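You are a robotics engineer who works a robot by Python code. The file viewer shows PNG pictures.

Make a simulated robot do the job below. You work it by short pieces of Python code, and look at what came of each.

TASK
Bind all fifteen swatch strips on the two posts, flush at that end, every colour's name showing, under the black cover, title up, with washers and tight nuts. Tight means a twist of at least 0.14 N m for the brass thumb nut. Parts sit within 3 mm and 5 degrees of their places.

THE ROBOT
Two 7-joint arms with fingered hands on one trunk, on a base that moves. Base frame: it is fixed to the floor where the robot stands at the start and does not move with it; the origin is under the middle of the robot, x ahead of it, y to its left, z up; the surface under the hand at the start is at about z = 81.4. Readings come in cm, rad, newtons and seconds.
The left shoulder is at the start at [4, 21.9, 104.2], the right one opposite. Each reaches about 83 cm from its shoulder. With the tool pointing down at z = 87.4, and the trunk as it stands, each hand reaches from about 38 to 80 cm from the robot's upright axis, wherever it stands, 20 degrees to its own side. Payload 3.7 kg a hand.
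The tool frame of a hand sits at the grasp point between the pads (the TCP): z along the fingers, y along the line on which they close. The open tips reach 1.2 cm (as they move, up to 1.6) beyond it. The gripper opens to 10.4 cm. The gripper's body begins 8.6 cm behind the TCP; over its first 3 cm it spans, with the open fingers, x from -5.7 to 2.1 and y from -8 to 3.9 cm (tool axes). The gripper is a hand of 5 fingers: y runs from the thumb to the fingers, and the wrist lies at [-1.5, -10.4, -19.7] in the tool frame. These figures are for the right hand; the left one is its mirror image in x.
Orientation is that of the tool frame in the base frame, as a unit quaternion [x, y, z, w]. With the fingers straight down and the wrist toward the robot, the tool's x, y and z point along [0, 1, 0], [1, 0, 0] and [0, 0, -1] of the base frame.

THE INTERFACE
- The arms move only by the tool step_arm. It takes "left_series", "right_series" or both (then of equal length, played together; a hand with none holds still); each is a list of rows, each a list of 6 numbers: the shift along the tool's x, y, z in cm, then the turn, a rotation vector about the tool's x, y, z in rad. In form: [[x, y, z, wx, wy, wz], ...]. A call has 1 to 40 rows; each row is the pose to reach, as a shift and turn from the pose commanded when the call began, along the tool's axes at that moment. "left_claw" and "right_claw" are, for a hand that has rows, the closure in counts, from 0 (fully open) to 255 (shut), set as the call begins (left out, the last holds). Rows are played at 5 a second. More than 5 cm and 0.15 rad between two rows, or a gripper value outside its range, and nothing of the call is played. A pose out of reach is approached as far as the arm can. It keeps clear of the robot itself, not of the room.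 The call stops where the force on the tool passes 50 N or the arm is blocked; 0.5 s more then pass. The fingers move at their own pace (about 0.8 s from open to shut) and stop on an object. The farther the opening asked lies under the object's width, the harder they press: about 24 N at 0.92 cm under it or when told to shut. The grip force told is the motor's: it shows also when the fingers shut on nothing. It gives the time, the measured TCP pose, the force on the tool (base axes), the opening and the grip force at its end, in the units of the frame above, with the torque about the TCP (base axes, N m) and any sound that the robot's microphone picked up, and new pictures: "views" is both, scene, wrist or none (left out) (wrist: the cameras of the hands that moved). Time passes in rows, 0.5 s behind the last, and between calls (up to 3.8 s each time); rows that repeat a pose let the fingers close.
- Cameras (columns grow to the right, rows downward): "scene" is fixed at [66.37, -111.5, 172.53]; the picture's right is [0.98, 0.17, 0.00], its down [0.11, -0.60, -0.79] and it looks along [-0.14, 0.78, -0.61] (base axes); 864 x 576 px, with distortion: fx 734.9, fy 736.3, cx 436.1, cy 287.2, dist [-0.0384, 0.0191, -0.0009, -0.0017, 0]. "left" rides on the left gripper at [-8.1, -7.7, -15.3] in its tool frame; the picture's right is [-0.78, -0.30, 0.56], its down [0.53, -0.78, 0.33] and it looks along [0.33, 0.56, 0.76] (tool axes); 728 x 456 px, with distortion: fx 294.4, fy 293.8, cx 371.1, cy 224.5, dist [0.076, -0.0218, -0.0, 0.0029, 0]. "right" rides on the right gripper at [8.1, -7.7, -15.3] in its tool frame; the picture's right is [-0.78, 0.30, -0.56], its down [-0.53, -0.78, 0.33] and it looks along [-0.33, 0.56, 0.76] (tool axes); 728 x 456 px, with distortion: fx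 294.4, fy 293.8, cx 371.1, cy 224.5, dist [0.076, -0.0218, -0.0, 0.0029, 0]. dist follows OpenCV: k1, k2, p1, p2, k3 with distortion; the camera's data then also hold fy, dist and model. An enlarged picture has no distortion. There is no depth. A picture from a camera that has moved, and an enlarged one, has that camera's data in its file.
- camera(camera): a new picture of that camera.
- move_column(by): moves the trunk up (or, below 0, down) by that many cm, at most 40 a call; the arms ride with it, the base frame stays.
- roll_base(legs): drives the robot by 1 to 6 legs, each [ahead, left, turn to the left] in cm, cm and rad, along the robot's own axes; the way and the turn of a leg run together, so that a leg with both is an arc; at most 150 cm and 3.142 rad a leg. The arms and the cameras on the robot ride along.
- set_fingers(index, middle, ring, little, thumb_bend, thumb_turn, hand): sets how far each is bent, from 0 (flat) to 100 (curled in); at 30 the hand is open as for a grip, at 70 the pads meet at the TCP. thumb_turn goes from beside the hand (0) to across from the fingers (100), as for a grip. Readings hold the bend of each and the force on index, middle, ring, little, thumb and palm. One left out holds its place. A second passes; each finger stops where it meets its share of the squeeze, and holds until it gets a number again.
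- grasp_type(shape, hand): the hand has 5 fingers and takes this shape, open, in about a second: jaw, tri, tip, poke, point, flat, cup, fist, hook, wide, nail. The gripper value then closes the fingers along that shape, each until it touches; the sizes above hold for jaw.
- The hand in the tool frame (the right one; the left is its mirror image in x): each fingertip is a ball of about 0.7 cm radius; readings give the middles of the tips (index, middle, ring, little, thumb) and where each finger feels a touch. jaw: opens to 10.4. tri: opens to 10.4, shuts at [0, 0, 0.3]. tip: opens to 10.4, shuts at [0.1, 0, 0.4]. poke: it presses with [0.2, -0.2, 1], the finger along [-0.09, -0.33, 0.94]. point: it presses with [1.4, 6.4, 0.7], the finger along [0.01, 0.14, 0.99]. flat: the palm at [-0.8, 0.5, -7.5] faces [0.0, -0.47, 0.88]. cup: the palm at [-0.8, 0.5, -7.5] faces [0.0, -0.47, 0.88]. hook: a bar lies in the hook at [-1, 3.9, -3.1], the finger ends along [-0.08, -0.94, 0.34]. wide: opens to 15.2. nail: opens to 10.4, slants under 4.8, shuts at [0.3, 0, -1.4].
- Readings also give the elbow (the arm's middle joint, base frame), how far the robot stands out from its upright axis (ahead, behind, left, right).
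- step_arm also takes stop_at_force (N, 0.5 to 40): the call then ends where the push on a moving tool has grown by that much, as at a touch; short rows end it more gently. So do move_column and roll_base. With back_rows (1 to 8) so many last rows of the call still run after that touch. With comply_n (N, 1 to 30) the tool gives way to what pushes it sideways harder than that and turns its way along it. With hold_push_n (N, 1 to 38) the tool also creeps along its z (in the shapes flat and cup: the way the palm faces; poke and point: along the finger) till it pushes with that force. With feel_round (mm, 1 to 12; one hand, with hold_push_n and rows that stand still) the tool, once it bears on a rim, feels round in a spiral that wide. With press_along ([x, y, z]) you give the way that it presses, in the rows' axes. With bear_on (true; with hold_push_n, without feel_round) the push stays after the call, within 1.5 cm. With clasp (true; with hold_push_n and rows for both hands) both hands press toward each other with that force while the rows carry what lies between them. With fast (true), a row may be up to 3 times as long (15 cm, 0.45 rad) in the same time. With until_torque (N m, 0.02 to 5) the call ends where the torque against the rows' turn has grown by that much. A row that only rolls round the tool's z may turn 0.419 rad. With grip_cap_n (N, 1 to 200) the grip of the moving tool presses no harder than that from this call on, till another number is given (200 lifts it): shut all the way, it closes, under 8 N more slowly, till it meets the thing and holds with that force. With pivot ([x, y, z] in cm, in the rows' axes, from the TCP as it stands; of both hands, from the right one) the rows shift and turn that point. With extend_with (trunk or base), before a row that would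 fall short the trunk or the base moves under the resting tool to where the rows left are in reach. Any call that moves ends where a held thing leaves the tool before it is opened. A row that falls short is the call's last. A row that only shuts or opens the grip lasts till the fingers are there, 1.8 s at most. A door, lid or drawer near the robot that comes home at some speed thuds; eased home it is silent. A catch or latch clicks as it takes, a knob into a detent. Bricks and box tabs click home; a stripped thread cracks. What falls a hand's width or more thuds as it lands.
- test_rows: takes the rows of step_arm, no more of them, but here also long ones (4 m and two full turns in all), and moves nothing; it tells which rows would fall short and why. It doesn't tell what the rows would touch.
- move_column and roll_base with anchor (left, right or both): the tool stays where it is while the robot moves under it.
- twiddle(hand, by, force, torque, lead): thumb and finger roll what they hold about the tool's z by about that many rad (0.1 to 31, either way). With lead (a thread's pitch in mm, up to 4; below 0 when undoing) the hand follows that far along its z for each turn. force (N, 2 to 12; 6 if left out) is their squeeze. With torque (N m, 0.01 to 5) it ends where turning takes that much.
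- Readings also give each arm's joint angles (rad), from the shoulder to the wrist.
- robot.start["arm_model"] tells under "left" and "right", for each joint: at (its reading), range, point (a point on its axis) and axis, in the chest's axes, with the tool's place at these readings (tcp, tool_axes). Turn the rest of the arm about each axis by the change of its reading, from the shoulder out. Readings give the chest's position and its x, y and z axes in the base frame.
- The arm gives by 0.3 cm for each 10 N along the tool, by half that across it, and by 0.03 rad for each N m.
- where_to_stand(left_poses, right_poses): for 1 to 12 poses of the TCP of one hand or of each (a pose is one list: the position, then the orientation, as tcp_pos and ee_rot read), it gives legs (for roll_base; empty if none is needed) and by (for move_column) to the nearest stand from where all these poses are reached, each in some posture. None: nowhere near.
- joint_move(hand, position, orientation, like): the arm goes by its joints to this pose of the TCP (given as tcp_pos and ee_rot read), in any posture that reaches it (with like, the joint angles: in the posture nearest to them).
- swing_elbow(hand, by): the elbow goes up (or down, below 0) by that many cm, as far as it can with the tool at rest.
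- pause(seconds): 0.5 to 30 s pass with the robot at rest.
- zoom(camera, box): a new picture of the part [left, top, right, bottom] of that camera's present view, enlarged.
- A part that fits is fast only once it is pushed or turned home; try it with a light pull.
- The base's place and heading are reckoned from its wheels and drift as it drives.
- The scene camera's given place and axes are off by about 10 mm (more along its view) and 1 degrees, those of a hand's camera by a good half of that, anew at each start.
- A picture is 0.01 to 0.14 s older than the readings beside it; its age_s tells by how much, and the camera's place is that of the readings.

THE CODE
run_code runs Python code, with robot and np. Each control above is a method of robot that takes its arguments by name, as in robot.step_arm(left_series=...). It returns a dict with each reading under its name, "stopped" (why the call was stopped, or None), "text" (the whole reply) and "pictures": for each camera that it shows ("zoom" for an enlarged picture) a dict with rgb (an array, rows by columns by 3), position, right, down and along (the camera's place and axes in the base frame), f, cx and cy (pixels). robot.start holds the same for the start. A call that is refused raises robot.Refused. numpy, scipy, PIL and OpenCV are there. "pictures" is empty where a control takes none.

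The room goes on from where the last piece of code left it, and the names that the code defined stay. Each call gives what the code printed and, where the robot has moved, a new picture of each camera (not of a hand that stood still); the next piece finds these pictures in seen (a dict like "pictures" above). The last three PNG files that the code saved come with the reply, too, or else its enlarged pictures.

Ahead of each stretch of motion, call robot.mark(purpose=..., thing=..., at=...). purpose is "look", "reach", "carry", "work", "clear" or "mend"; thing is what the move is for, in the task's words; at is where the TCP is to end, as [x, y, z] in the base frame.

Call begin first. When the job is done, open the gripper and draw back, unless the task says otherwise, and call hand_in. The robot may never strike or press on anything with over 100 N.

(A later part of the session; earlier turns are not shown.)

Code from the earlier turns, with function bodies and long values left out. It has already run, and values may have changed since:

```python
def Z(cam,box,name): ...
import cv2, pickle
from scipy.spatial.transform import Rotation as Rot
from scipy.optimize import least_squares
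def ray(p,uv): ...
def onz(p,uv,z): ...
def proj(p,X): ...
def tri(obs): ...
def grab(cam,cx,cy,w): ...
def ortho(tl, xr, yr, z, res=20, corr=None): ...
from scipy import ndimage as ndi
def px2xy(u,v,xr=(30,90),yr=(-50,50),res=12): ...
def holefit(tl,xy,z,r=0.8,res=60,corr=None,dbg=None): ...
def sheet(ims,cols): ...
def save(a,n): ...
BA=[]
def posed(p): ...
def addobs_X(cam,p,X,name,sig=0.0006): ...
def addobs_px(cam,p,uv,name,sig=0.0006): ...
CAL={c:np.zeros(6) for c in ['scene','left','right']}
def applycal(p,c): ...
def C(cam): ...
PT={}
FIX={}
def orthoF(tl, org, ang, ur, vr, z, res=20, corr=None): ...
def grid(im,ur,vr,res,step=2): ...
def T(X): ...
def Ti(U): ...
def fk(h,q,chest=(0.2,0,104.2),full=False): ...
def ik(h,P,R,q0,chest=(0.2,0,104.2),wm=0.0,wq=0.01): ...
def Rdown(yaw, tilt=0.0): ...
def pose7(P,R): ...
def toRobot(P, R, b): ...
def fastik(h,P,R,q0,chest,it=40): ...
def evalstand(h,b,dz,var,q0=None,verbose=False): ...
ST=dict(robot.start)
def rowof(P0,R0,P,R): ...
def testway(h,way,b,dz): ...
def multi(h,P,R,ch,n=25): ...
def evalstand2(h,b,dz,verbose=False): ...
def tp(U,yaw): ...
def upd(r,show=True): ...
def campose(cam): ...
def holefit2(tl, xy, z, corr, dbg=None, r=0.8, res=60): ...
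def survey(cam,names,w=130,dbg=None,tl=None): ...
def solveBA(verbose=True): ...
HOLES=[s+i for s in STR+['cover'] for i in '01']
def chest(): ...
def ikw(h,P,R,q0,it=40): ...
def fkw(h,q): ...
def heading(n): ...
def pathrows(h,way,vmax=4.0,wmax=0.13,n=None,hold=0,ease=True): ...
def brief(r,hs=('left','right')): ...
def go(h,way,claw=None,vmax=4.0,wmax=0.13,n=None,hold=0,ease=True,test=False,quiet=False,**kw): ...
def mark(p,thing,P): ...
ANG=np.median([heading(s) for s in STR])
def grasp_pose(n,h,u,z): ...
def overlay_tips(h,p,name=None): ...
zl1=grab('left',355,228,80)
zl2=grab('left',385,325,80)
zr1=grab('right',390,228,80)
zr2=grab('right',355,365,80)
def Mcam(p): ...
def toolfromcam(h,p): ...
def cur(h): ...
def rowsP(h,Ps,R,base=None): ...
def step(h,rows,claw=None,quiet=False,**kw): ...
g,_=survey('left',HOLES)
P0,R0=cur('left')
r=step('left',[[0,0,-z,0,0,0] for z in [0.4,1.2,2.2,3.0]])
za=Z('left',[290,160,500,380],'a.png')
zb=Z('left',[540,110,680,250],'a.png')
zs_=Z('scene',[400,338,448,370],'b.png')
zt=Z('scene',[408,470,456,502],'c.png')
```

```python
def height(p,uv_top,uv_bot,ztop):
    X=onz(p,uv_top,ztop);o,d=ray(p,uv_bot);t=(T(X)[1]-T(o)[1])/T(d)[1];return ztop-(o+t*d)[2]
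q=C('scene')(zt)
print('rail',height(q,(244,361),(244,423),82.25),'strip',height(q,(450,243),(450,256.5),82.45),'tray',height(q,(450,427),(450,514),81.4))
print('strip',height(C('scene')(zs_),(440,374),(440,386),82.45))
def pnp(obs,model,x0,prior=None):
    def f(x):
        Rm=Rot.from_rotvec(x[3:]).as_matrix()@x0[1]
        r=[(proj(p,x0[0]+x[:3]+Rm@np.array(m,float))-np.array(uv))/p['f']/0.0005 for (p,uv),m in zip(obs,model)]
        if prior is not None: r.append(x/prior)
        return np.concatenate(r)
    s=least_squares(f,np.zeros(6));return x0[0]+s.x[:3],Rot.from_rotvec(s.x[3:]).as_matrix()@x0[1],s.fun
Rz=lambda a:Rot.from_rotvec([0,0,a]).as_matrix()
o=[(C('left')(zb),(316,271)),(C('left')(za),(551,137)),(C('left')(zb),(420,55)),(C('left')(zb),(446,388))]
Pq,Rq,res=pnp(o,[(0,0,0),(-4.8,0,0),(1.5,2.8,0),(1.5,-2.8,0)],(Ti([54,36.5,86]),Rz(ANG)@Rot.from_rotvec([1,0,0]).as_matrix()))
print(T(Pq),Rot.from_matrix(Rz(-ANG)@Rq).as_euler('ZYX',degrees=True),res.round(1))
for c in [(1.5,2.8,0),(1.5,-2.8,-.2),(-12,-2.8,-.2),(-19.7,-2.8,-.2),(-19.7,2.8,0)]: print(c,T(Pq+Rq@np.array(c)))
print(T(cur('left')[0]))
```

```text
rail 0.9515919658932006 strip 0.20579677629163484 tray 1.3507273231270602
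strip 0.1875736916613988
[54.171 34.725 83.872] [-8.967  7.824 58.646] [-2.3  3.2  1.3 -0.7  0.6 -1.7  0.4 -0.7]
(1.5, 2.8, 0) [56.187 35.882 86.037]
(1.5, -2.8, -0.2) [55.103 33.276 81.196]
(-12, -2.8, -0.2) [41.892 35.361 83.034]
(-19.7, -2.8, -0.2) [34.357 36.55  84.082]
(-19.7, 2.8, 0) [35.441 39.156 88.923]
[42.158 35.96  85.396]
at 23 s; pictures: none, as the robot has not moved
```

```python
FIX['grey0']=(np.array([0,0,82.6]),np.array([1e3,1e3,0.03]))
ZS,SP=solveBA(False);print(ZS,CAL)
P0,R0=cur('left')
mark('mend','brown swatch strip',P0+Ti([0,-0.3,-0.7]))
r=step('left',rowsP('left',[P0+Ti(d) for d in [(0,-.2,-.1),(0,-.5,-.3),(0,-.7,-.5),(0,-.7,-.7)]],R0,(P0,R0)),stop_at_force=3)
P0,R0=cur('left')
r=step('left',rowsP('left',[P0+Ti(d) for d in [(0,0,0),(0,0,0),(0,.15,0),(0,.35,0),(0,.5,0)]],R0,(P0,R0)),claw=0)
```

```text
82.60259672428674 {'scene': array([ 0.272,  0.574, -1.702, -0.   , -0.   ,  0.004]), 'left': array([ 0.14 ,  0.407,  0.174, -0.   ,  0.002,  0.002]), 'right': array([-0.155, -0.414,  0.506,  0.003, -0.005,  0.002])}
left T [42.27 35.28 84.85] yaw 93.07 z [-0.     0.004] F [-1.2, 0.5, -0.6] M [0.0, -0.04, 0.02] gap 0.72 g 12.4 ff [3.0, 5.0, 1.1, 0.0, 6.9, 0.1]
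left T [42.28 35.92 84.81] yaw 93.06 z [0.001 0.005] F [0.6, 0.5, 0.5] M [0.01, 0.01, 0.01] gap 10.12 g 0.0 ff [0.0, 0.0, 0.0, 0.1, 0.0, 0.1]
at 27 s; pictures: scene, left
```

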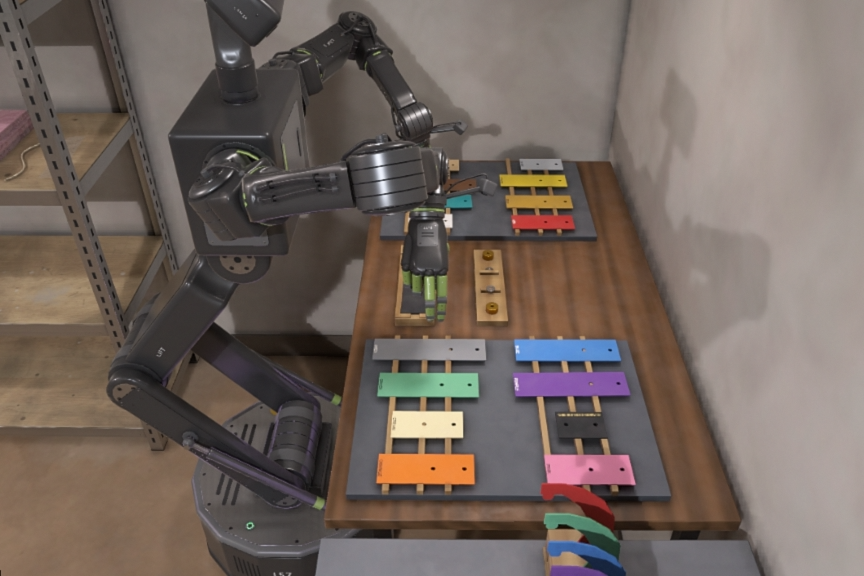

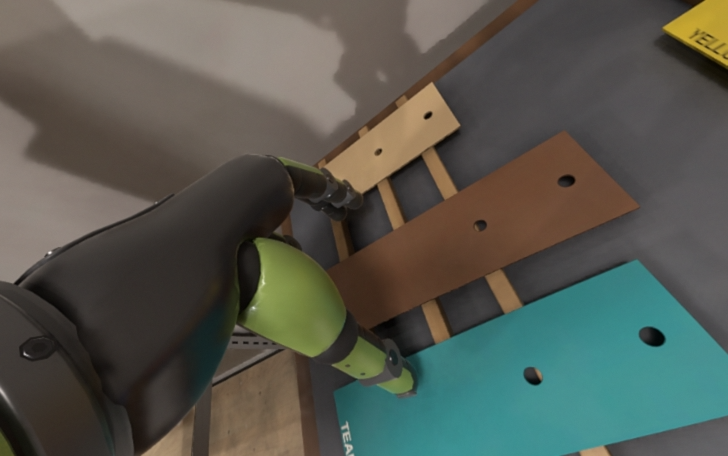

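```python
def rimfit(p,xy,z,r0=0.362,dbg=None):
    """p: corrected zoom picture; circle fit of the hole's top rim on the plane z"""
    xy=np.array(xy,float);img=cv2.GaussianBlur(p['rgb'].astype(np.float32),(0,0),1.0)
    an=np.arange(72)*np.pi/36;D=np.stack([np.cos(an),np.sin(an)],1)
    for it in range(3):
        rs=np.arange(0.2,0.6,0.005)
        X=np.concatenate([xy+D[:,None,:]*rs[None,:,None],np.full((72,len(rs),1),z)],-1)
        uv=proj(p,X).astype(np.float32);pr=cv2.remap(img,uv[...,0],uv[...,1],cv2.INTER_LINEAR)
        bg=np.median(pr[:,rs>0.5],1)
        d=np.linalg.norm(pr-bg[:,None],axis=2)
        rr=[];w=[]
        for k in range(72):
            # outermost place where the colour leaves the strip's
            j0=np.where(d[k]>max(10,4*d[k][rs>0.5].mean()))[0]
            if len(j0)==0: rr.append(np.nan);w.append(0);continue
            j=j0.max();pk=d[k][max(0,j-8):j+1].max();jj=np.where(d[k][:j+1]>pk/2)[0].max()
            rr.append(rs[jj]+0.005*(d[k][jj]-pk/2)/max(d[k][jj]-d[k][min(jj+1,len(rs)-1)],1e-3));w.append(min(1,pk/40))
        rr=np.array(rr);w=np.array(w);ok=np.isfinite(rr)
        pts=xy+D[ok]*rr[ok,None]
        s=least_squares(lambda x:np.r_[w[ok]*(np.linalg.norm(pts-x[:2],axis=1)-x[2])/0.008,(x[2]-r0)/0.01],np.r_[xy,r0],loss='cauchy')
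        xy=s.x[:2]
    inl=np.mean(np.abs(np.linalg.norm(pts-xy,axis=1)-s.x[2])<0.015)*ok.mean()
    if dbg is not None:
        im=ortho([p],(xy[0]-.6,xy[0]+.6001),(xy[1]-.6,xy[1]+.6001),z,200);cv2.circle(im,(120,120),int(s.x[2]*200),(255,0,255),1);dbg.append(im)
    return xy,s.x[2],inl
def findhole(h,X,r=0.8,dbg=None,w=110,p0=None):
    q=C(h)(p0 or campose(h));t=C(h)(grab(h,*proj(q,X),w))
    xy,D,iou=holefit2([t],X[:2],X[2],None,r=0.8)
    xy,rad,inl=rimfit(t,xy,X[2],dbg=dbg)
    d=np.r_[xy,X[2]]-t['position']
    return t,d/np.linalg.norm(d),rad,inl
def blobs(h,z,ur,vr):
    q=C(h)(campose(h));im=orthoF([q],(0,0),ANG,ur,vr,z,20).astype(float)
    g=im.sum(2);d=np.linalg.norm(im-np.stack([ndi.median_filter(im[...,k],31) for k in range(3)],-1),axis=2)
    k=(np.hypot(*np.mgrid[-12:13,-12:13])<7)*1.;k=k/k.sum();k2=(np.abs(np.hypot(*np.mgrid[-12:13,-12:13])-10.5)<1.5)*1.;k=k-k2/k2.sum()
    return ndi.convolve(d,k)
def locate(h,n,dbg=None,search=False):
    """strip lying level: returns both holes (in this picture's frame)"""
    A,B=PT[n+'0'].copy(),PT[n+'1'].copy()
    if search:
        for X in (A,B):
            u=T(X);s=blobs(h,X[2],(u[0]-2,u[0]+2),(u[1]-2,u[1]+2));i,j=np.unravel_index(s.argmax(),s.shape)
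            X[:]=Ti([u[0]+2-(i+.5)/20,u[1]+2-(j+.5)/20,X[2]])
    p0=campose(h)
    t,da,ra,ia=findhole(h,A,dbg=dbg,p0=p0);_,db,rb,ib=findhole(h,B,dbg=dbg,p0=p0)
    o=t['position'];H=o[2]-A[2];sp=np.linalg.norm(da/da[2]-db/db[2])*H
    z=o[2]-H*4.797/sp
    print(n,'rim',round(ra,3),round(rb,3),'inl',round(ia,2),round(ib,2),'z',round(z,3))
    return o+da*(z-o[2])/da[2],o+db*(z-o[2])/db[2]
dbg=[]
A,B=locate('left','brown',dbg,search=True);print(T(A),T(B))
for n in ['teal','tan']:
    a,b_=locate('left',n,dbg);print(T(a),T(b_))
save(sheet(dbg,3),'a.png')
```

```text
brown rim 0.376 0.377 inl 1.0 1.0 z 82.578
[54.053 36.264 82.578] [49.256 36.259 82.578]
teal rim 0.374 0.378 inl 1.0 1.0 z 82.57
[52.711 28.631 82.57 ] [47.918 28.455 82.57 ]
tan rim 0.374 0.376 inl 0.99 0.78 z 82.517
[49.87  46.589 82.517] [45.073 46.574 82.517]
at 27 s; pictures: a.png
```

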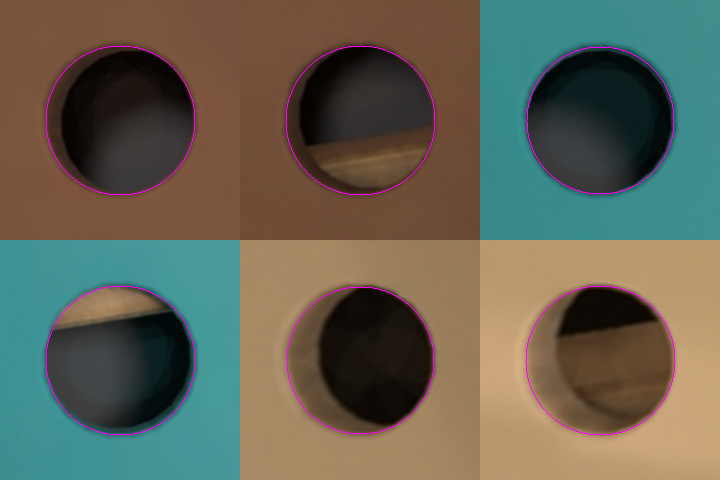

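```python
def grasp_from(h,A,B,u,dz=0.25):
    a,b=T(A),T(B);v=a[1]+(u-a[0])*(a[1]-b[1])/(a[0]-b[0]);d=A-B
    return Ti([u,v,a[2]+dz]),Rdown(np.arctan2(d[1],d[0])+(np.pi/2 if h=='left' else -np.pi/2))
P,R=grasp_from('left',A,B,42.1)
mark('mend','brown swatch strip',P)
r=step('left',rowsP('left',[P+[0,0,z] for z in [1.9,1.8,1.5,1.0,0.5,0.15,0,0]],R),claw=91,stop_at_force=4)
print(r['left_fingertips'])
dbg=[];A2,B2=locate('left','brown',dbg,search=True);P1,R1=cur('left');print(R1.T@(A2-P1),R1.T@(B2-P1))
```

```text
left T [42.05 36.1  82.9 ] yaw 90.09 z [-0.004  0.002] F [0.3, 0.6, 0.2] M [-0.01, 0.0, 0.02] gap 6.61 g 0.2 ff [0.1, 0.0, 0.1, 0.1, 0.0, 0.0]
[[-0.87, 4.01, 0.39], [0.76, 3.93, 0.42], [2.46, -0.72, -5.59], [3.71, -0.81, -6.15], [-0.04, -4.17, 0.32]]
brown rim 0.377 0.379 inl 1.0 1.0 z 82.646
[-11.985   0.041   0.214] [-7.188  0.037  0.232]
at 29 s; pictures: scene, left, 221_zoom.png, 222_zoom.png
```

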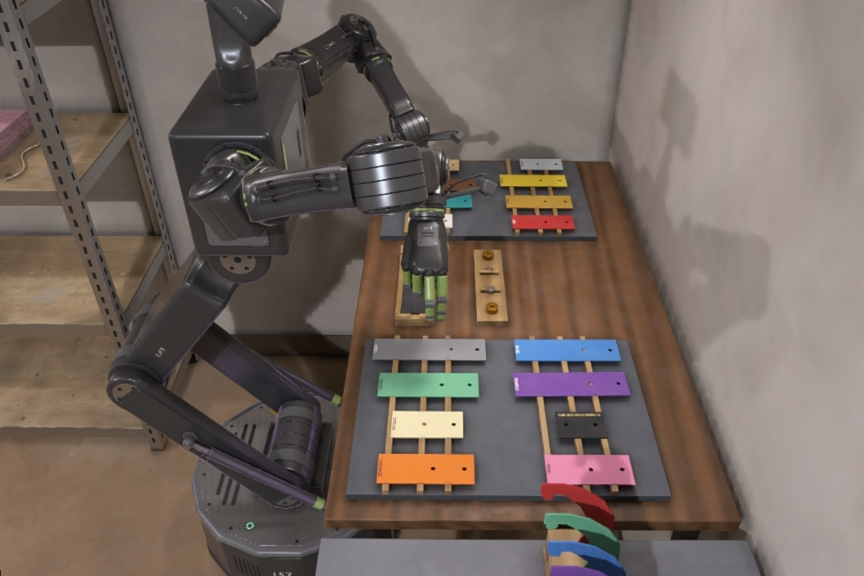

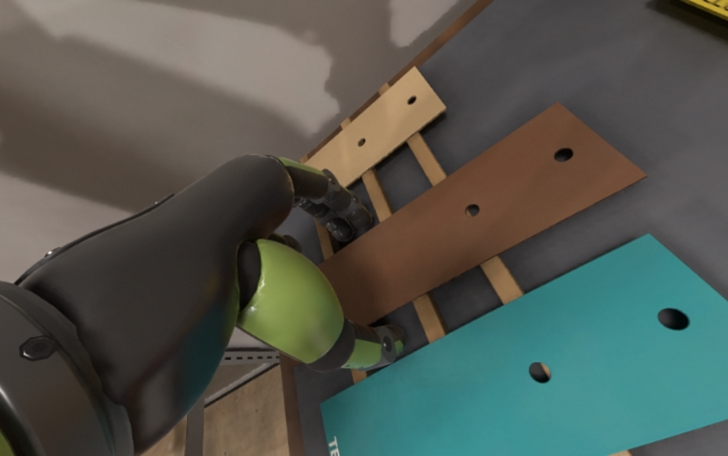

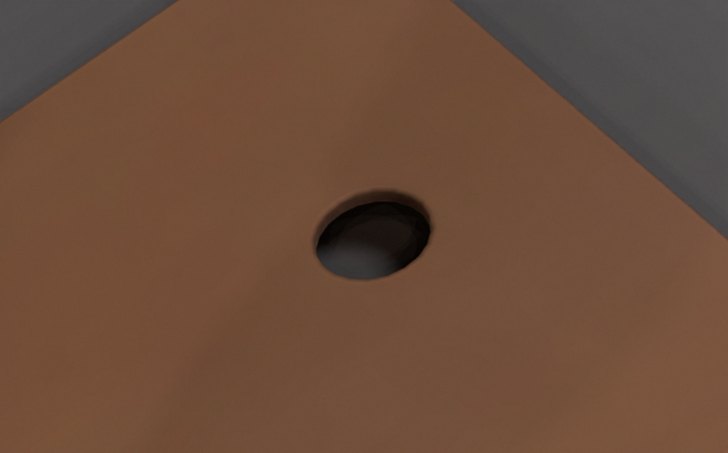

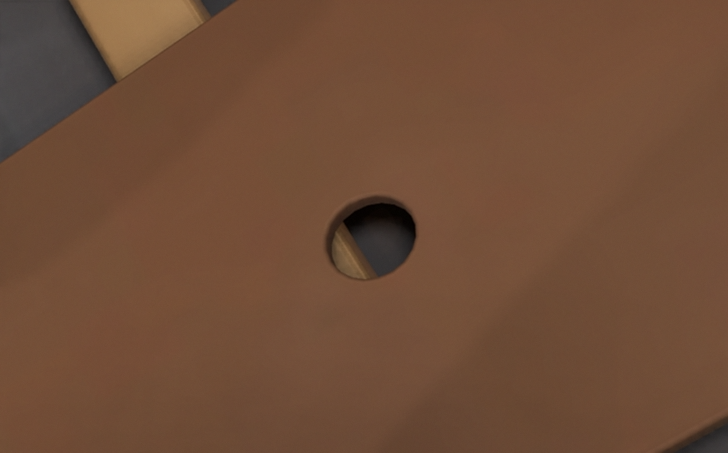

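```python
r=step('left',[[0,0,0,0,0,0]]*3,claw=116,grip_cap_n=8)
print(r['left_fingertips'],r.get('left_touch'))
def held(h,A,B,dbg=None,corners=True):
    """pose of the held strip in the tool frame; A,B: guesses of the holes in the tool frame"""
    p0=campose(h);P,R=toolfromcam(h,p0);obs=[];model=[]
    Aw,Bw=P+R@A,P+R@B
    for X,m in ((Aw,(0,0,0)),(Bw,(-4.797,0,0))):
        t,d,rad,inl=findhole(h,X,dbg=dbg,p0=p0);obs.append((t,proj(t,t['position']+d*15)));model.append(m)
        if inl<0.7: print('weak hole fit',inl,rad)
    return obs,model,P,R
dbg=[];A2,B2=locate('left','brown',dbg,search=True);P1,R1=cur('left');print(R1.T@(A2-P1),R1.T@(B2-P1))
```

```text
left T [42.04 36.11 82.93] yaw 90.11 z [-0.004  0.002] F [0.3, -0.9, 0.6] M [0.0, 0.04, -0.01] gap 5.67 g 0.1 ff [0.0, 0.0, 0.0, 0.0, 0.0, 0.0]
[[-0.85, 3.49, 0.38], [0.94, 3.6, 0.4], [2.55, -0.69, -5.43], [3.71, -0.81, -6.15], [-0.02, -3.58, 0.27]] None
brown rim 0.377 0.378 inl 1.0 1.0 z 82.654
[-11.995   0.039   0.238] [-7.198  0.016  0.253]
at 30 s; pictures: scene, left, 230_zoom.png, 231_zoom.png
```

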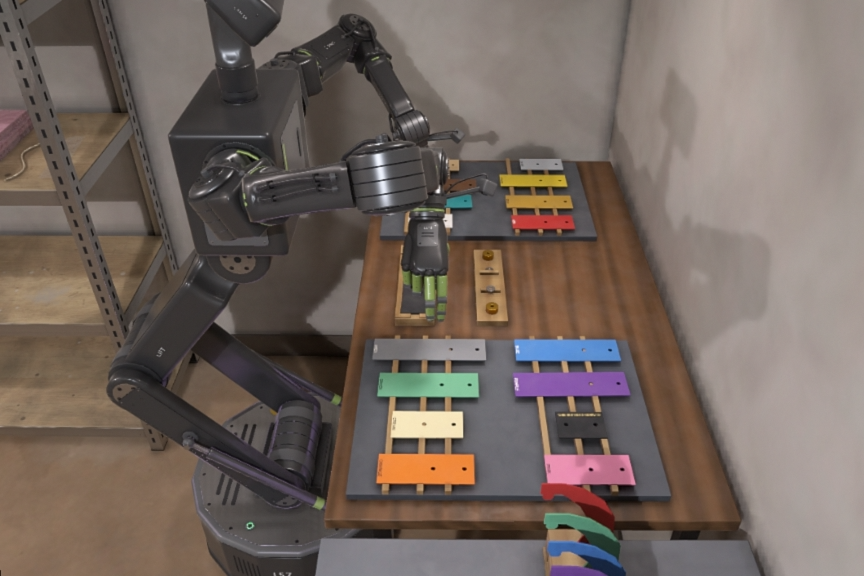

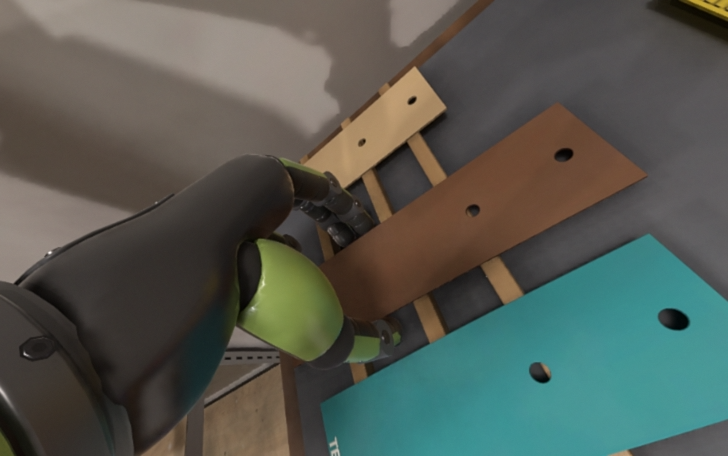

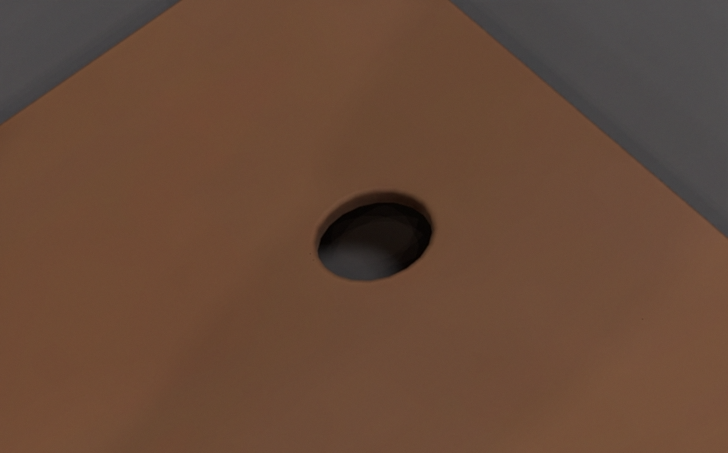

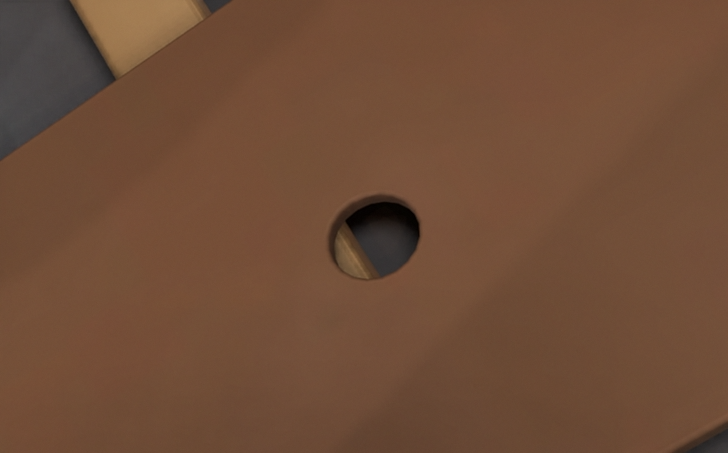

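```python
r=step('left',[[0,0,0,0,0,0]]*2,claw=133,grip_cap_n=10)
print(r['left_fingertips'],r.get('left_touch'))
dbg=[];A2,B2=locate('left','brown',dbg,search=True);P1,R1=cur('left');print(R1.T@(A2-P1),R1.T@(B2-P1))
save(sheet(dbg,2),'a.png')
```

```text
left T [42.05 36.11 82.94] yaw 90.09 z [-0.004  0.002] F [0.0, -0.2, 0.6] M [-0.02, -0.01, 0.02] gap 5.1 g 4.5 ff [3.4, 3.4, 0.1, 0.0, 6.7, 0.1]
[[-0.93, 3.29, 0.39], [0.99, 3.31, 0.42], [2.52, -0.83, -6.22], [3.57, -0.78, -6.77], [0.01, -3.23, 0.28]] [[-0.82, 2.79, 0.38], [0.86, 2.84, 0.36], None, None, [0.02, -2.8, 0.43]]
brown rim 0.376 0.378 inl 1.0 1.0 z 82.636
[-12.004  -0.022   0.262] [-7.207 -0.023  0.278]
at 31 s; pictures: scene, left, a.png
```

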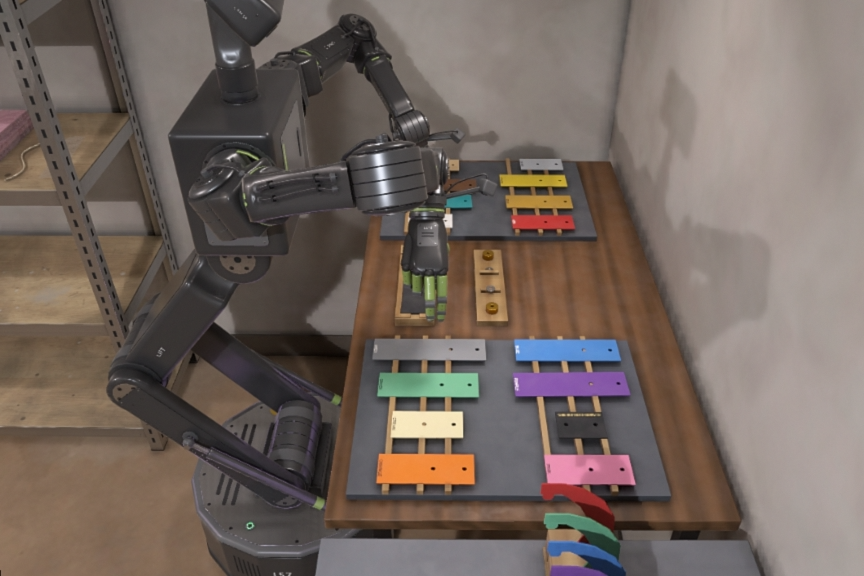

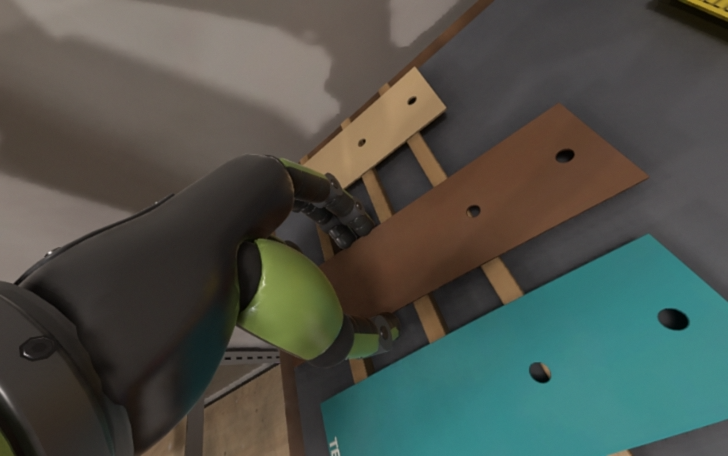

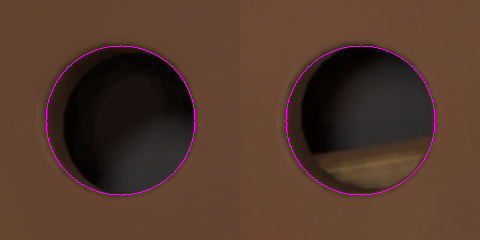

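```python
HELD={'left':(R1.T@(A2-P1),R1.T@(B2-P1))}
def held(h,dbg=None):
    """refit the held strip's holes in the tool frame from one picture"""
    A,B=HELD[h];p0=campose(h);P,R=toolfromcam(h,p0);rays=[]
    for X in (A,B):
        t,d,rad,inl=findhole(h,P+R@X,dbg=dbg,p0=p0);rays.append((R.T@(t['position']-P),R.T@d))
        if inl<0.7: print('weak hole fit',round(inl,2),round(rad,3))
    e=(A-B)/np.linalg.norm(A-B);G=A-e*A[0]/e[0];LA=np.linalg.norm(A-G)
    def pts(x):
        e2=Rot.from_rotvec([0,x[3],x[4]]).apply(e);a=G+x[:3]+e2*LA;return a,a-e2*4.797
    def f(x):
        r=[np.cross(X-o,d)/0.004 for X,(o,d) in zip(pts(x),rays)]
        return np.r_[np.ravel(r),x/np.array([.2,.04,.04,.05,.02])]
    s=least_squares(f,np.zeros(5));a,b_=pts(s.x)
    print('held',a,b_,'change',s.x.round(3),'cost',round(s.cost,1))
    return a,b_
mark('carry','brown swatch strip',P1+[0,0,3])
r=step('left',[[0,0,-z,0,0,0] for z in [0.4,1.2,2.2,3.0]])
print(r['left_fingertips'],r.get('left_touch'))
dbg=[];a,b_=held('left',dbg);save(sheet(dbg,2),'a.png')
```

```text
STOPPED: stopped in row 4 (left hand): the held thing left the tool; the commanded pose is now the measured one
left T [42.26 36.2  85.27] yaw 90.07 z [-0.001  0.003] F [0.3, 0.5, 0.0] M [0.0, 0.0, -0.04] gap 4.88 g 0.0 ff [0.1, 0.0, 0.0, 0.1, 0.1, 0.0]
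['stopped in row 4 (left hand): the held thing left the tool; the commanded pose is now the measured one']
[[-0.92, 3.13, 0.4], [0.94, 3.25, 0.38], [2.55, -0.69, -5.58], [3.62, -0.85, -6.14], [0.01, -3.23, 0.28]] None
weak hole fit 0.15 0.422
numpy/_core/fromnumeric.py:3860: RuntimeWarning: Mean of empty slice.
  return _methods._mean(a, axis=axis, dtype=dtype,
numpy/_core/_methods.py:144: RuntimeWarning: invalid value encountered in scalar divide
  ret = ret.dtype.type(ret / rcount)
held [-11.938  -0.462  -0.986] [-7.178 -0.434 -0.399] change [-0.025 -0.367  0.183 -0.12   0.006] cost 59.9
at 33 s; pictures: scene, left, a.png
```

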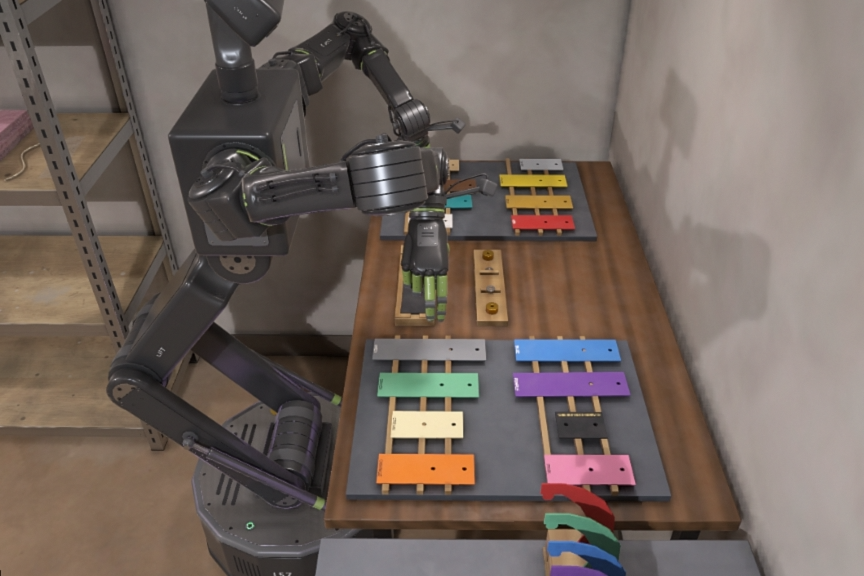

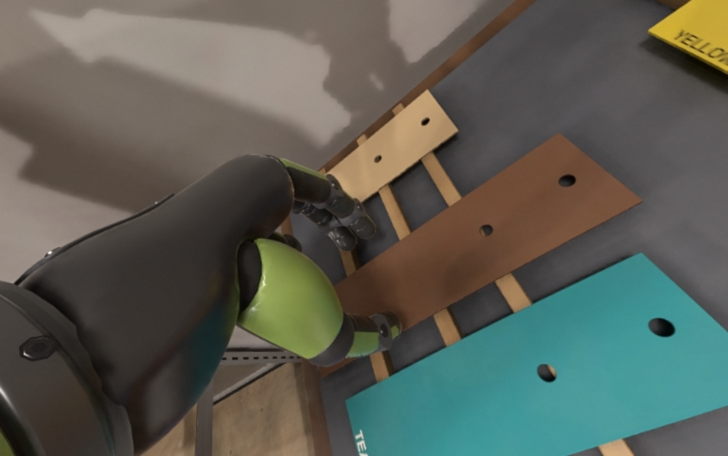

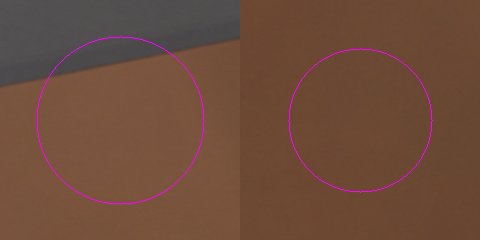

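```python
dbg=[];A,B=locate('left','brown',dbg,search=True);print(T(A),T(B))
t=grab('left',365,280,200)
overlay_tips('left',t,'a.png')
tl=[grab('left',440,270,200)]
save(grid(orthoF(tl,(0,0),ANG,(38,52),(29,45),A[2]-0.2,55,C('left')),(38,52),(29,45),55,1),'b.png')
zs_=Z('scene',[385,120,475,200],'c.png')
print(T(cur('left')[0]))
```

```text
brown rim 0.376 0.377 inl 1.0 0.99 z 82.586
[54.15  36.108 82.586] [49.357 35.92  82.586]
[42.256 36.205 85.27 ]
at 33 s; pictures: a.png, b.png, c.png
```

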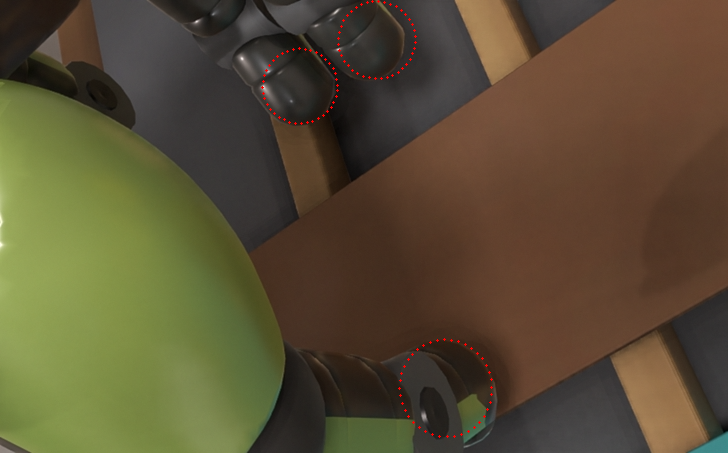

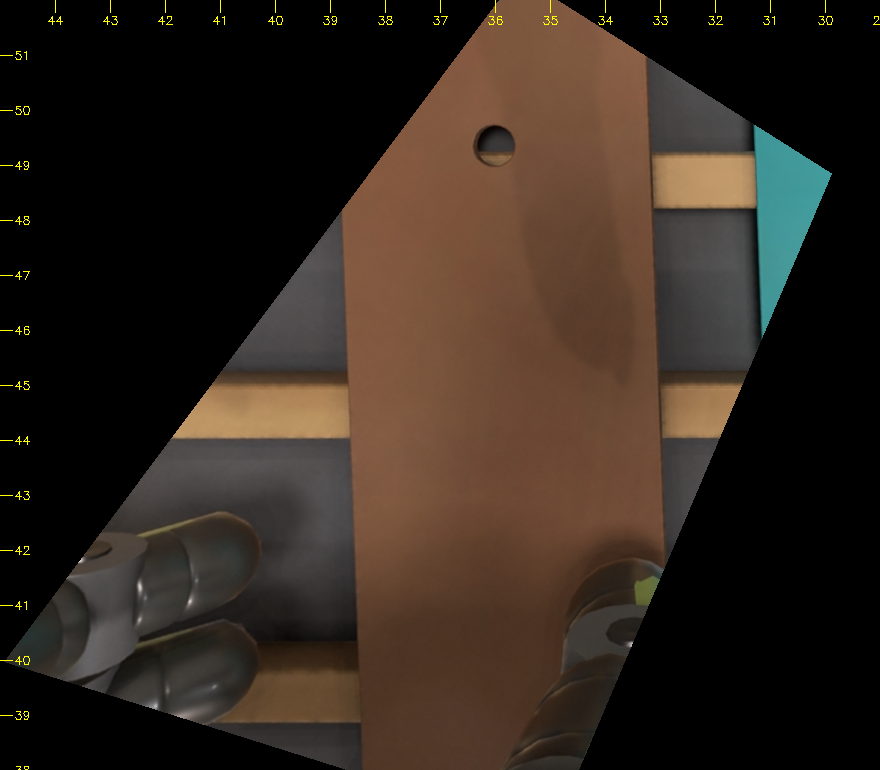

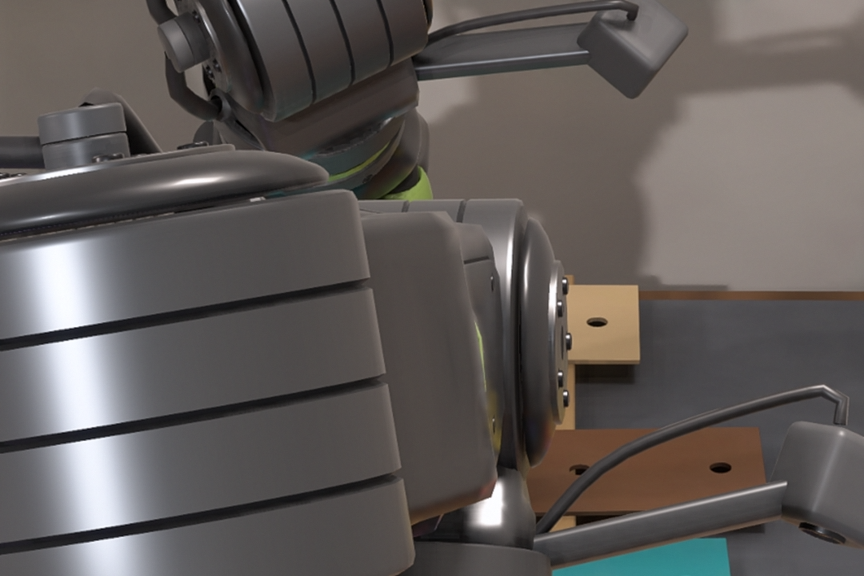

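```python
def intool(h,p,uv,x):
    P,R=toolfromcam(h,p);o,d=ray(C(h)(p),uv);o=R.T@(o-P);d=R.T@d;return o+d*(x-o[0])/d[0]
print('thumb IP',[intool('left',zl2,(362,297),x) for x in (-0.7,-0.9,-1.1)],'tip',[intool('left',zl2,(400,225),x) for x in (0,.1)])
print('index DIP',[intool('left',zl1,(398,20),x) for x in (-1.5,-1.7,-1.9)],'tip',[intool('left',zl1,(448,206),x) for x in (-.9,-.7)])
print('R thumb IP',[intool('right',zr2,(347,250),x) for x in (0.7,0.9,1.1)],'tip',[intool('right',zr2,(289,195),x) for x in (0,.1)])
print('R index DIP',[intool('right',zr1,(327,58),x) for x in (1.5,1.7,1.9)],'tip',[intool('right',zr1,(281,219),x) for x in (.9,.7)])
save(grab('left',375,320,90)['rgb'],'a.png');save(grab('left',345,222,90)['rgb'],'b.png')
save(grab('scene',432,295,72)['rgb'],'c.png')
```

```text
thumb IP [array([-0.7  , -4.135, -1.635]), array([-0.9  , -4.24 , -2.003]), array([-1.1  , -4.346, -2.372])] tip [array([ 0.   , -3.253,  0.436]), array([ 0.1  , -3.193,  0.63 ])]
index DIP [array([-1.5  ,  4.174, -0.958]), array([-1.7  ,  3.796, -1.394]), array([-1.9  ,  3.417, -1.83 ])] tip [array([-0.9  ,  3.215,  0.019]), array([-0.7  ,  3.534,  0.445])]
R thumb IP [array([ 0.7  , -4.75 , -1.487]), array([ 0.9  , -4.813, -1.844]), array([ 1.1  , -4.876, -2.2  ])] tip [array([ 0.   , -4.237,  0.634]), array([ 0.1  , -4.272,  0.445])]
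R index DIP [array([ 1.5  ,  5.08 , -0.684]), array([ 1.7  ,  4.718, -1.106]), array([ 1.9  ,  4.356, -1.529])] tip [array([0.9  , 4.367, 0.378]), array([0.7  , 4.68 , 0.795])]
at 33 s; pictures: a.png, b.png, c.png
```

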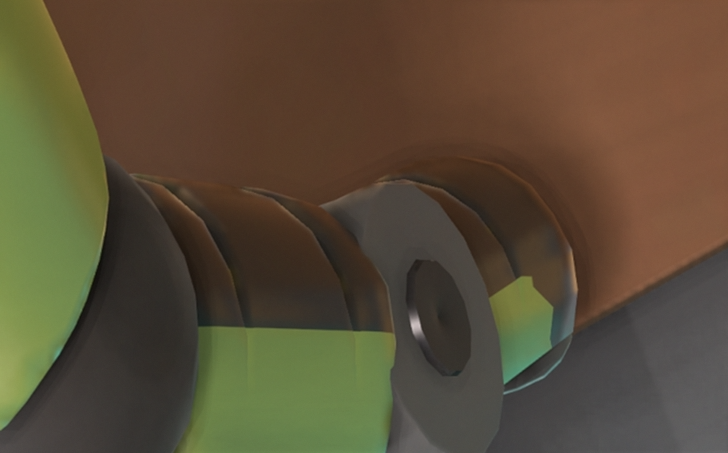

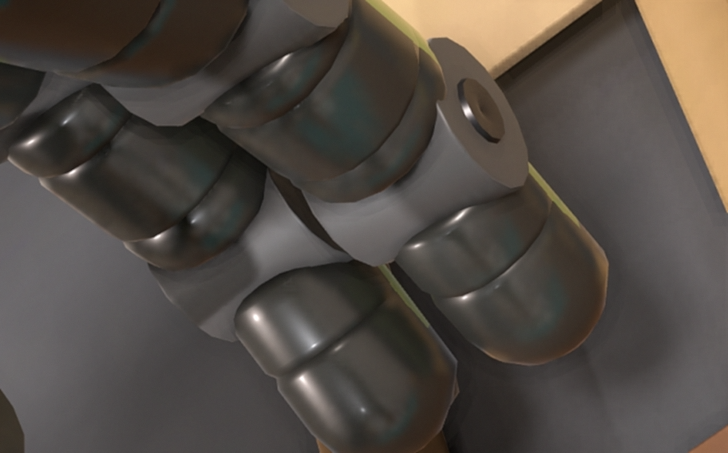

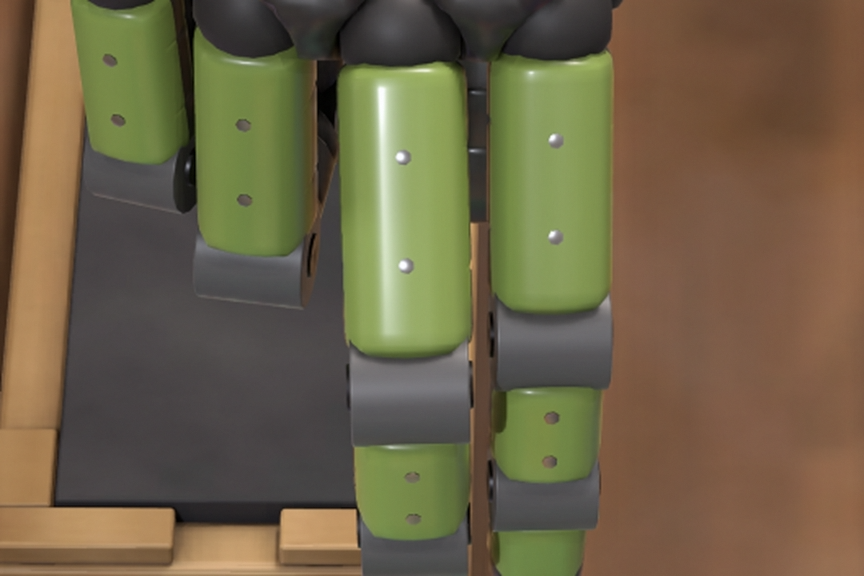

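```python
def grasp_from(h,A,B,u,dz=0.10,roll=0.035,dy=0.0):
    a,b=T(A),T(B);v=a[1]+(u-a[0])*(a[1]-b[1])/(a[0]-b[0]);d=A-B
    R=Rdown(np.arctan2(d[1],d[0])+(np.pi/2 if h=='left' else -np.pi/2))
    return Ti([u,v,a[2]+dz])+R[:,1]*dy,R@Rot.from_rotvec([-roll,0,0]).as_matrix()
P,R=grasp_from('left',A,B,42.3,dy=0.2)
print('tips z',[(P+R@np.array(t))[2]-A[2] for t in [(-.9,3.3,.4),(0,-3.3,.28)]])
mark('mend','brown swatch strip',P)
r=step('left',rowsP('left',[P+[0,0,z] for z in [2.3,1.9,1.4,0.9,0.45,0.15,0,0]],R),claw=100,stop_at_force=4)
print(r['left_fingertips'])
r=step('left',[[0,0,0,0,0,0]]*2,claw=128,grip_cap_n=10)
print(r['left_fingertips'],r.get('left_touch'))
dbg=[];A2,B2=locate('left','brown',dbg,search=True);P1,R1=cur('left');print(R1.T@(A2-P1),R1.T@(B2-P1))
g1=grab('left',365,280,160);overlay_tips('left',g1,'a.png');
```

```text
tips z [np.float64(-0.18427860481509128), np.float64(-0.29530493770089095)]
left T [42.12 35.78 82.79] yaw 92.01 z [-0.01   0.036] F [1.1, 0.5, -0.6] M [0.0, 0.0, -0.01] gap 6.22 g 0.0 ff [0.0, 0.0, 0.0, 0.0, 0.0, 0.1]
[[-0.85, 3.82, 0.36], [0.88, 3.83, 0.41], [2.55, -0.69, -5.58], [3.62, -0.85, -6.14], [0.02, -3.91, 0.36]]
left T [42.13 35.78 82.79] yaw 92.02 z [-0.01   0.036] F [0.2, -0.4, -0.5] M [0.01, -0.02, -0.01] gap 3.92 g 2.0 ff [0.1, 0.0, 0.0, 0.1, 0.1, 0.0]
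[[-0.78, 2.59, 0.28], [0.9, 2.66, 0.27], [2.63, -0.59, -6.18], [3.66, -0.72, -6.66], [0.0, -2.35, 0.24]] None
brown rim 0.496 0.486 inl 0.22 0.31 z 87.092
[-11.092  -1.669  -4.399] [-6.784 -3.778 -4.465]
at 36 s; pictures: scene, left, a.png
```

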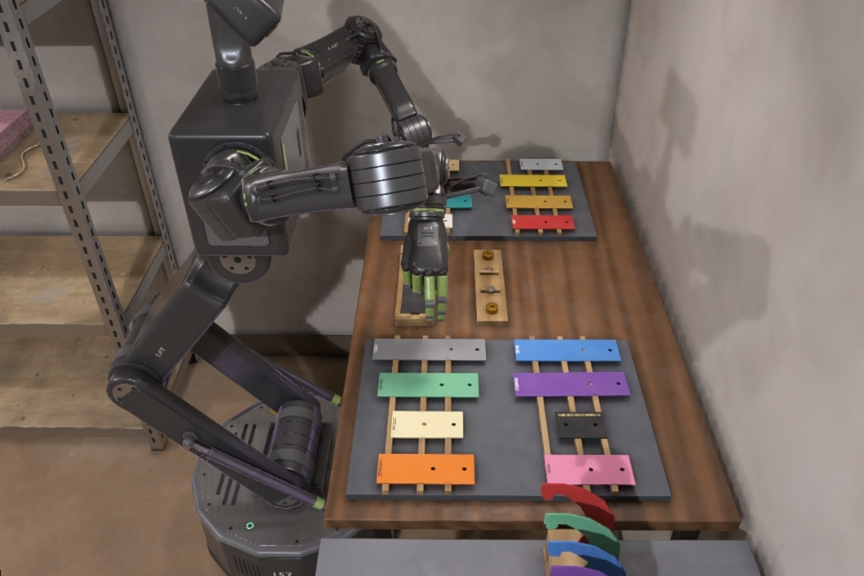

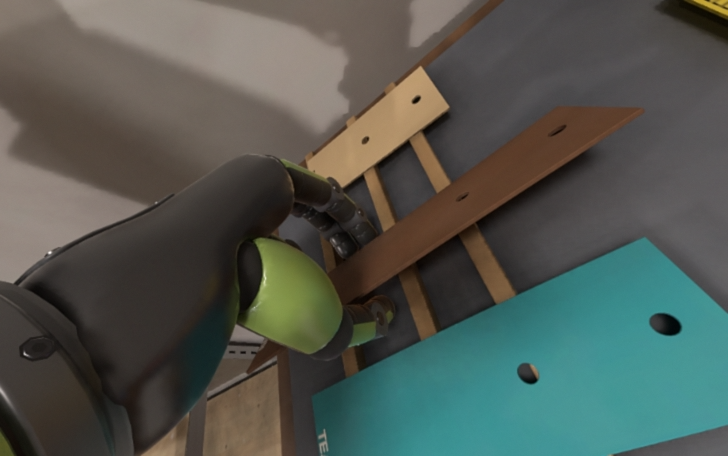

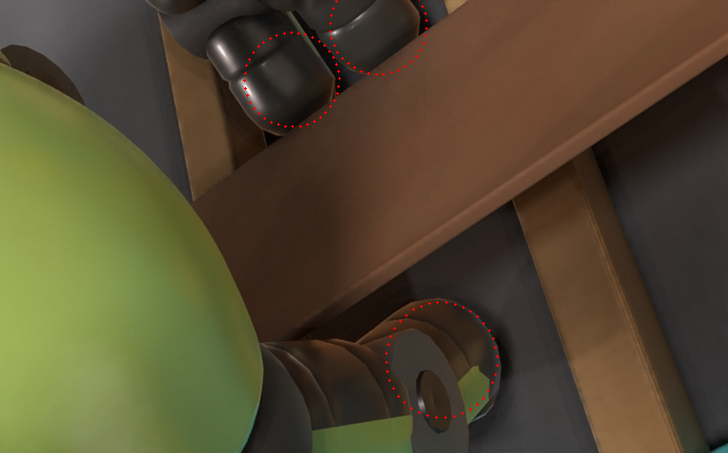

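```python
P0,R0=cur('left')
mark('mend','brown swatch strip',P0)
r=step('left',rowsP('left',[P0+Ti(d) for d in [(0,0.1,0),(0,0.25,0),(0,.4,0)]],R0,(P0,R0)),claw=88)
print(r['left_fingertips'],r.get('left_touch'),r['left_bend'])
```

```text
left T [42.23 36.12 82.74] yaw 92.03 z [-0.009  0.034] F [0.0, 0.1, -0.1] M [0.02, 0.01, 0.05] gap 6.78 g 0.1 ff [0.0, 0.0, 0.1, 0.1, 0.0, 0.0]
[[-0.82, 4.09, 0.39], [0.92, 4.08, 0.38], [2.48, -0.53, -5.61], [3.68, -0.8, -6.21], [-0.04, -4.13, 0.29]] None [44.0, 44.0, 95.0, 96.0, 44.0, 99.0]
at 37 s; pictures: scene, left
```

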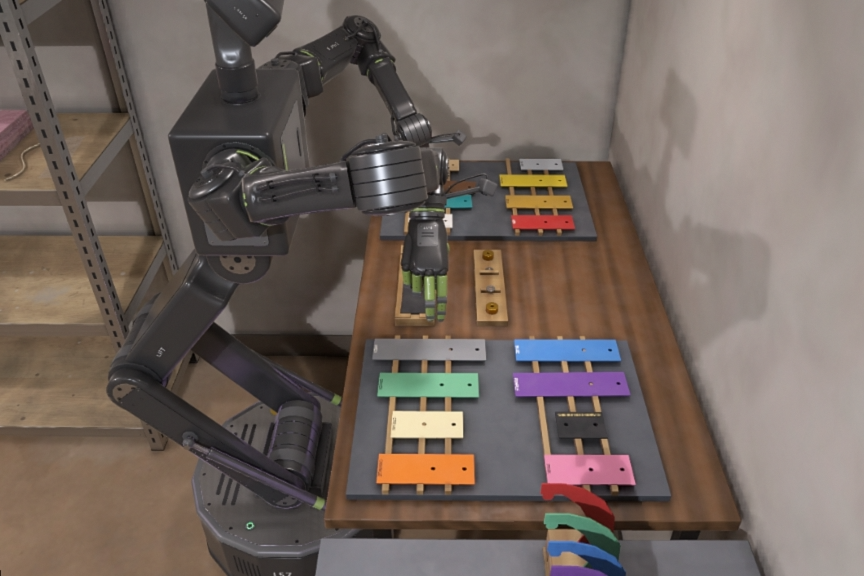

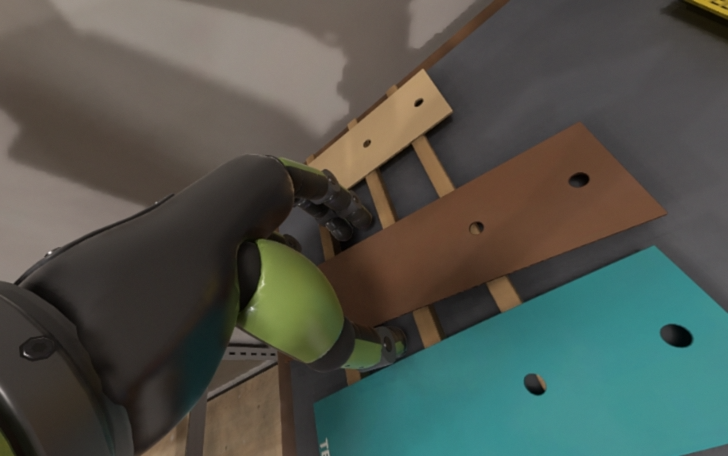

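```python
def relocate(h,n,uv0,uv1,z=None):
    q=C(h)(campose(h));z=z or ZS
    PT[n+'0']=onz(q,uv0,z);PT[n+'1']=onz(q,uv1,z)
MAP={k:v.copy() for k,v in PT.items()}
relocate('left','brown',(579,180),(476,228))
dbg=[];A,B=locate('left','brown',dbg);print(T(A),T(B));P1,R1=cur('left');print(R1.T@(A-P1),R1.T@(B-P1))
for t in np.array(ST['left_fingertips'])[[0,1,4]]: print(T(P1+R1@t),(P1+R1@t)[2]-A[2])
a,b_=locate('left','teal',dbg,search=True);print(T(a),T(b_))
save(grab('left',385,340,80)['rgb'],'a.png');save(grab('left',350,222,80)['rgb'],'b.png')
```

```text
brown rim 0.376 0.377 inl 1.0 1.0 z 82.577
[53.925 35.017 82.577] [49.138 35.325 82.577]
[-11.652  -1.522   0.084] [-6.879 -1.044  0.113]
[42.9   40.248 82.497] -0.07999001812368078
[41.162 40.176 82.511] -0.06599945386800243
[42.412 32.007 82.307] -0.26968461596409554
teal rim 0.374 0.377 inl 1.0 1.0 z 82.571
[52.808 28.441 82.571] [48.014 28.267 82.571]
at 37 s; pictures: a.png, b.png
```

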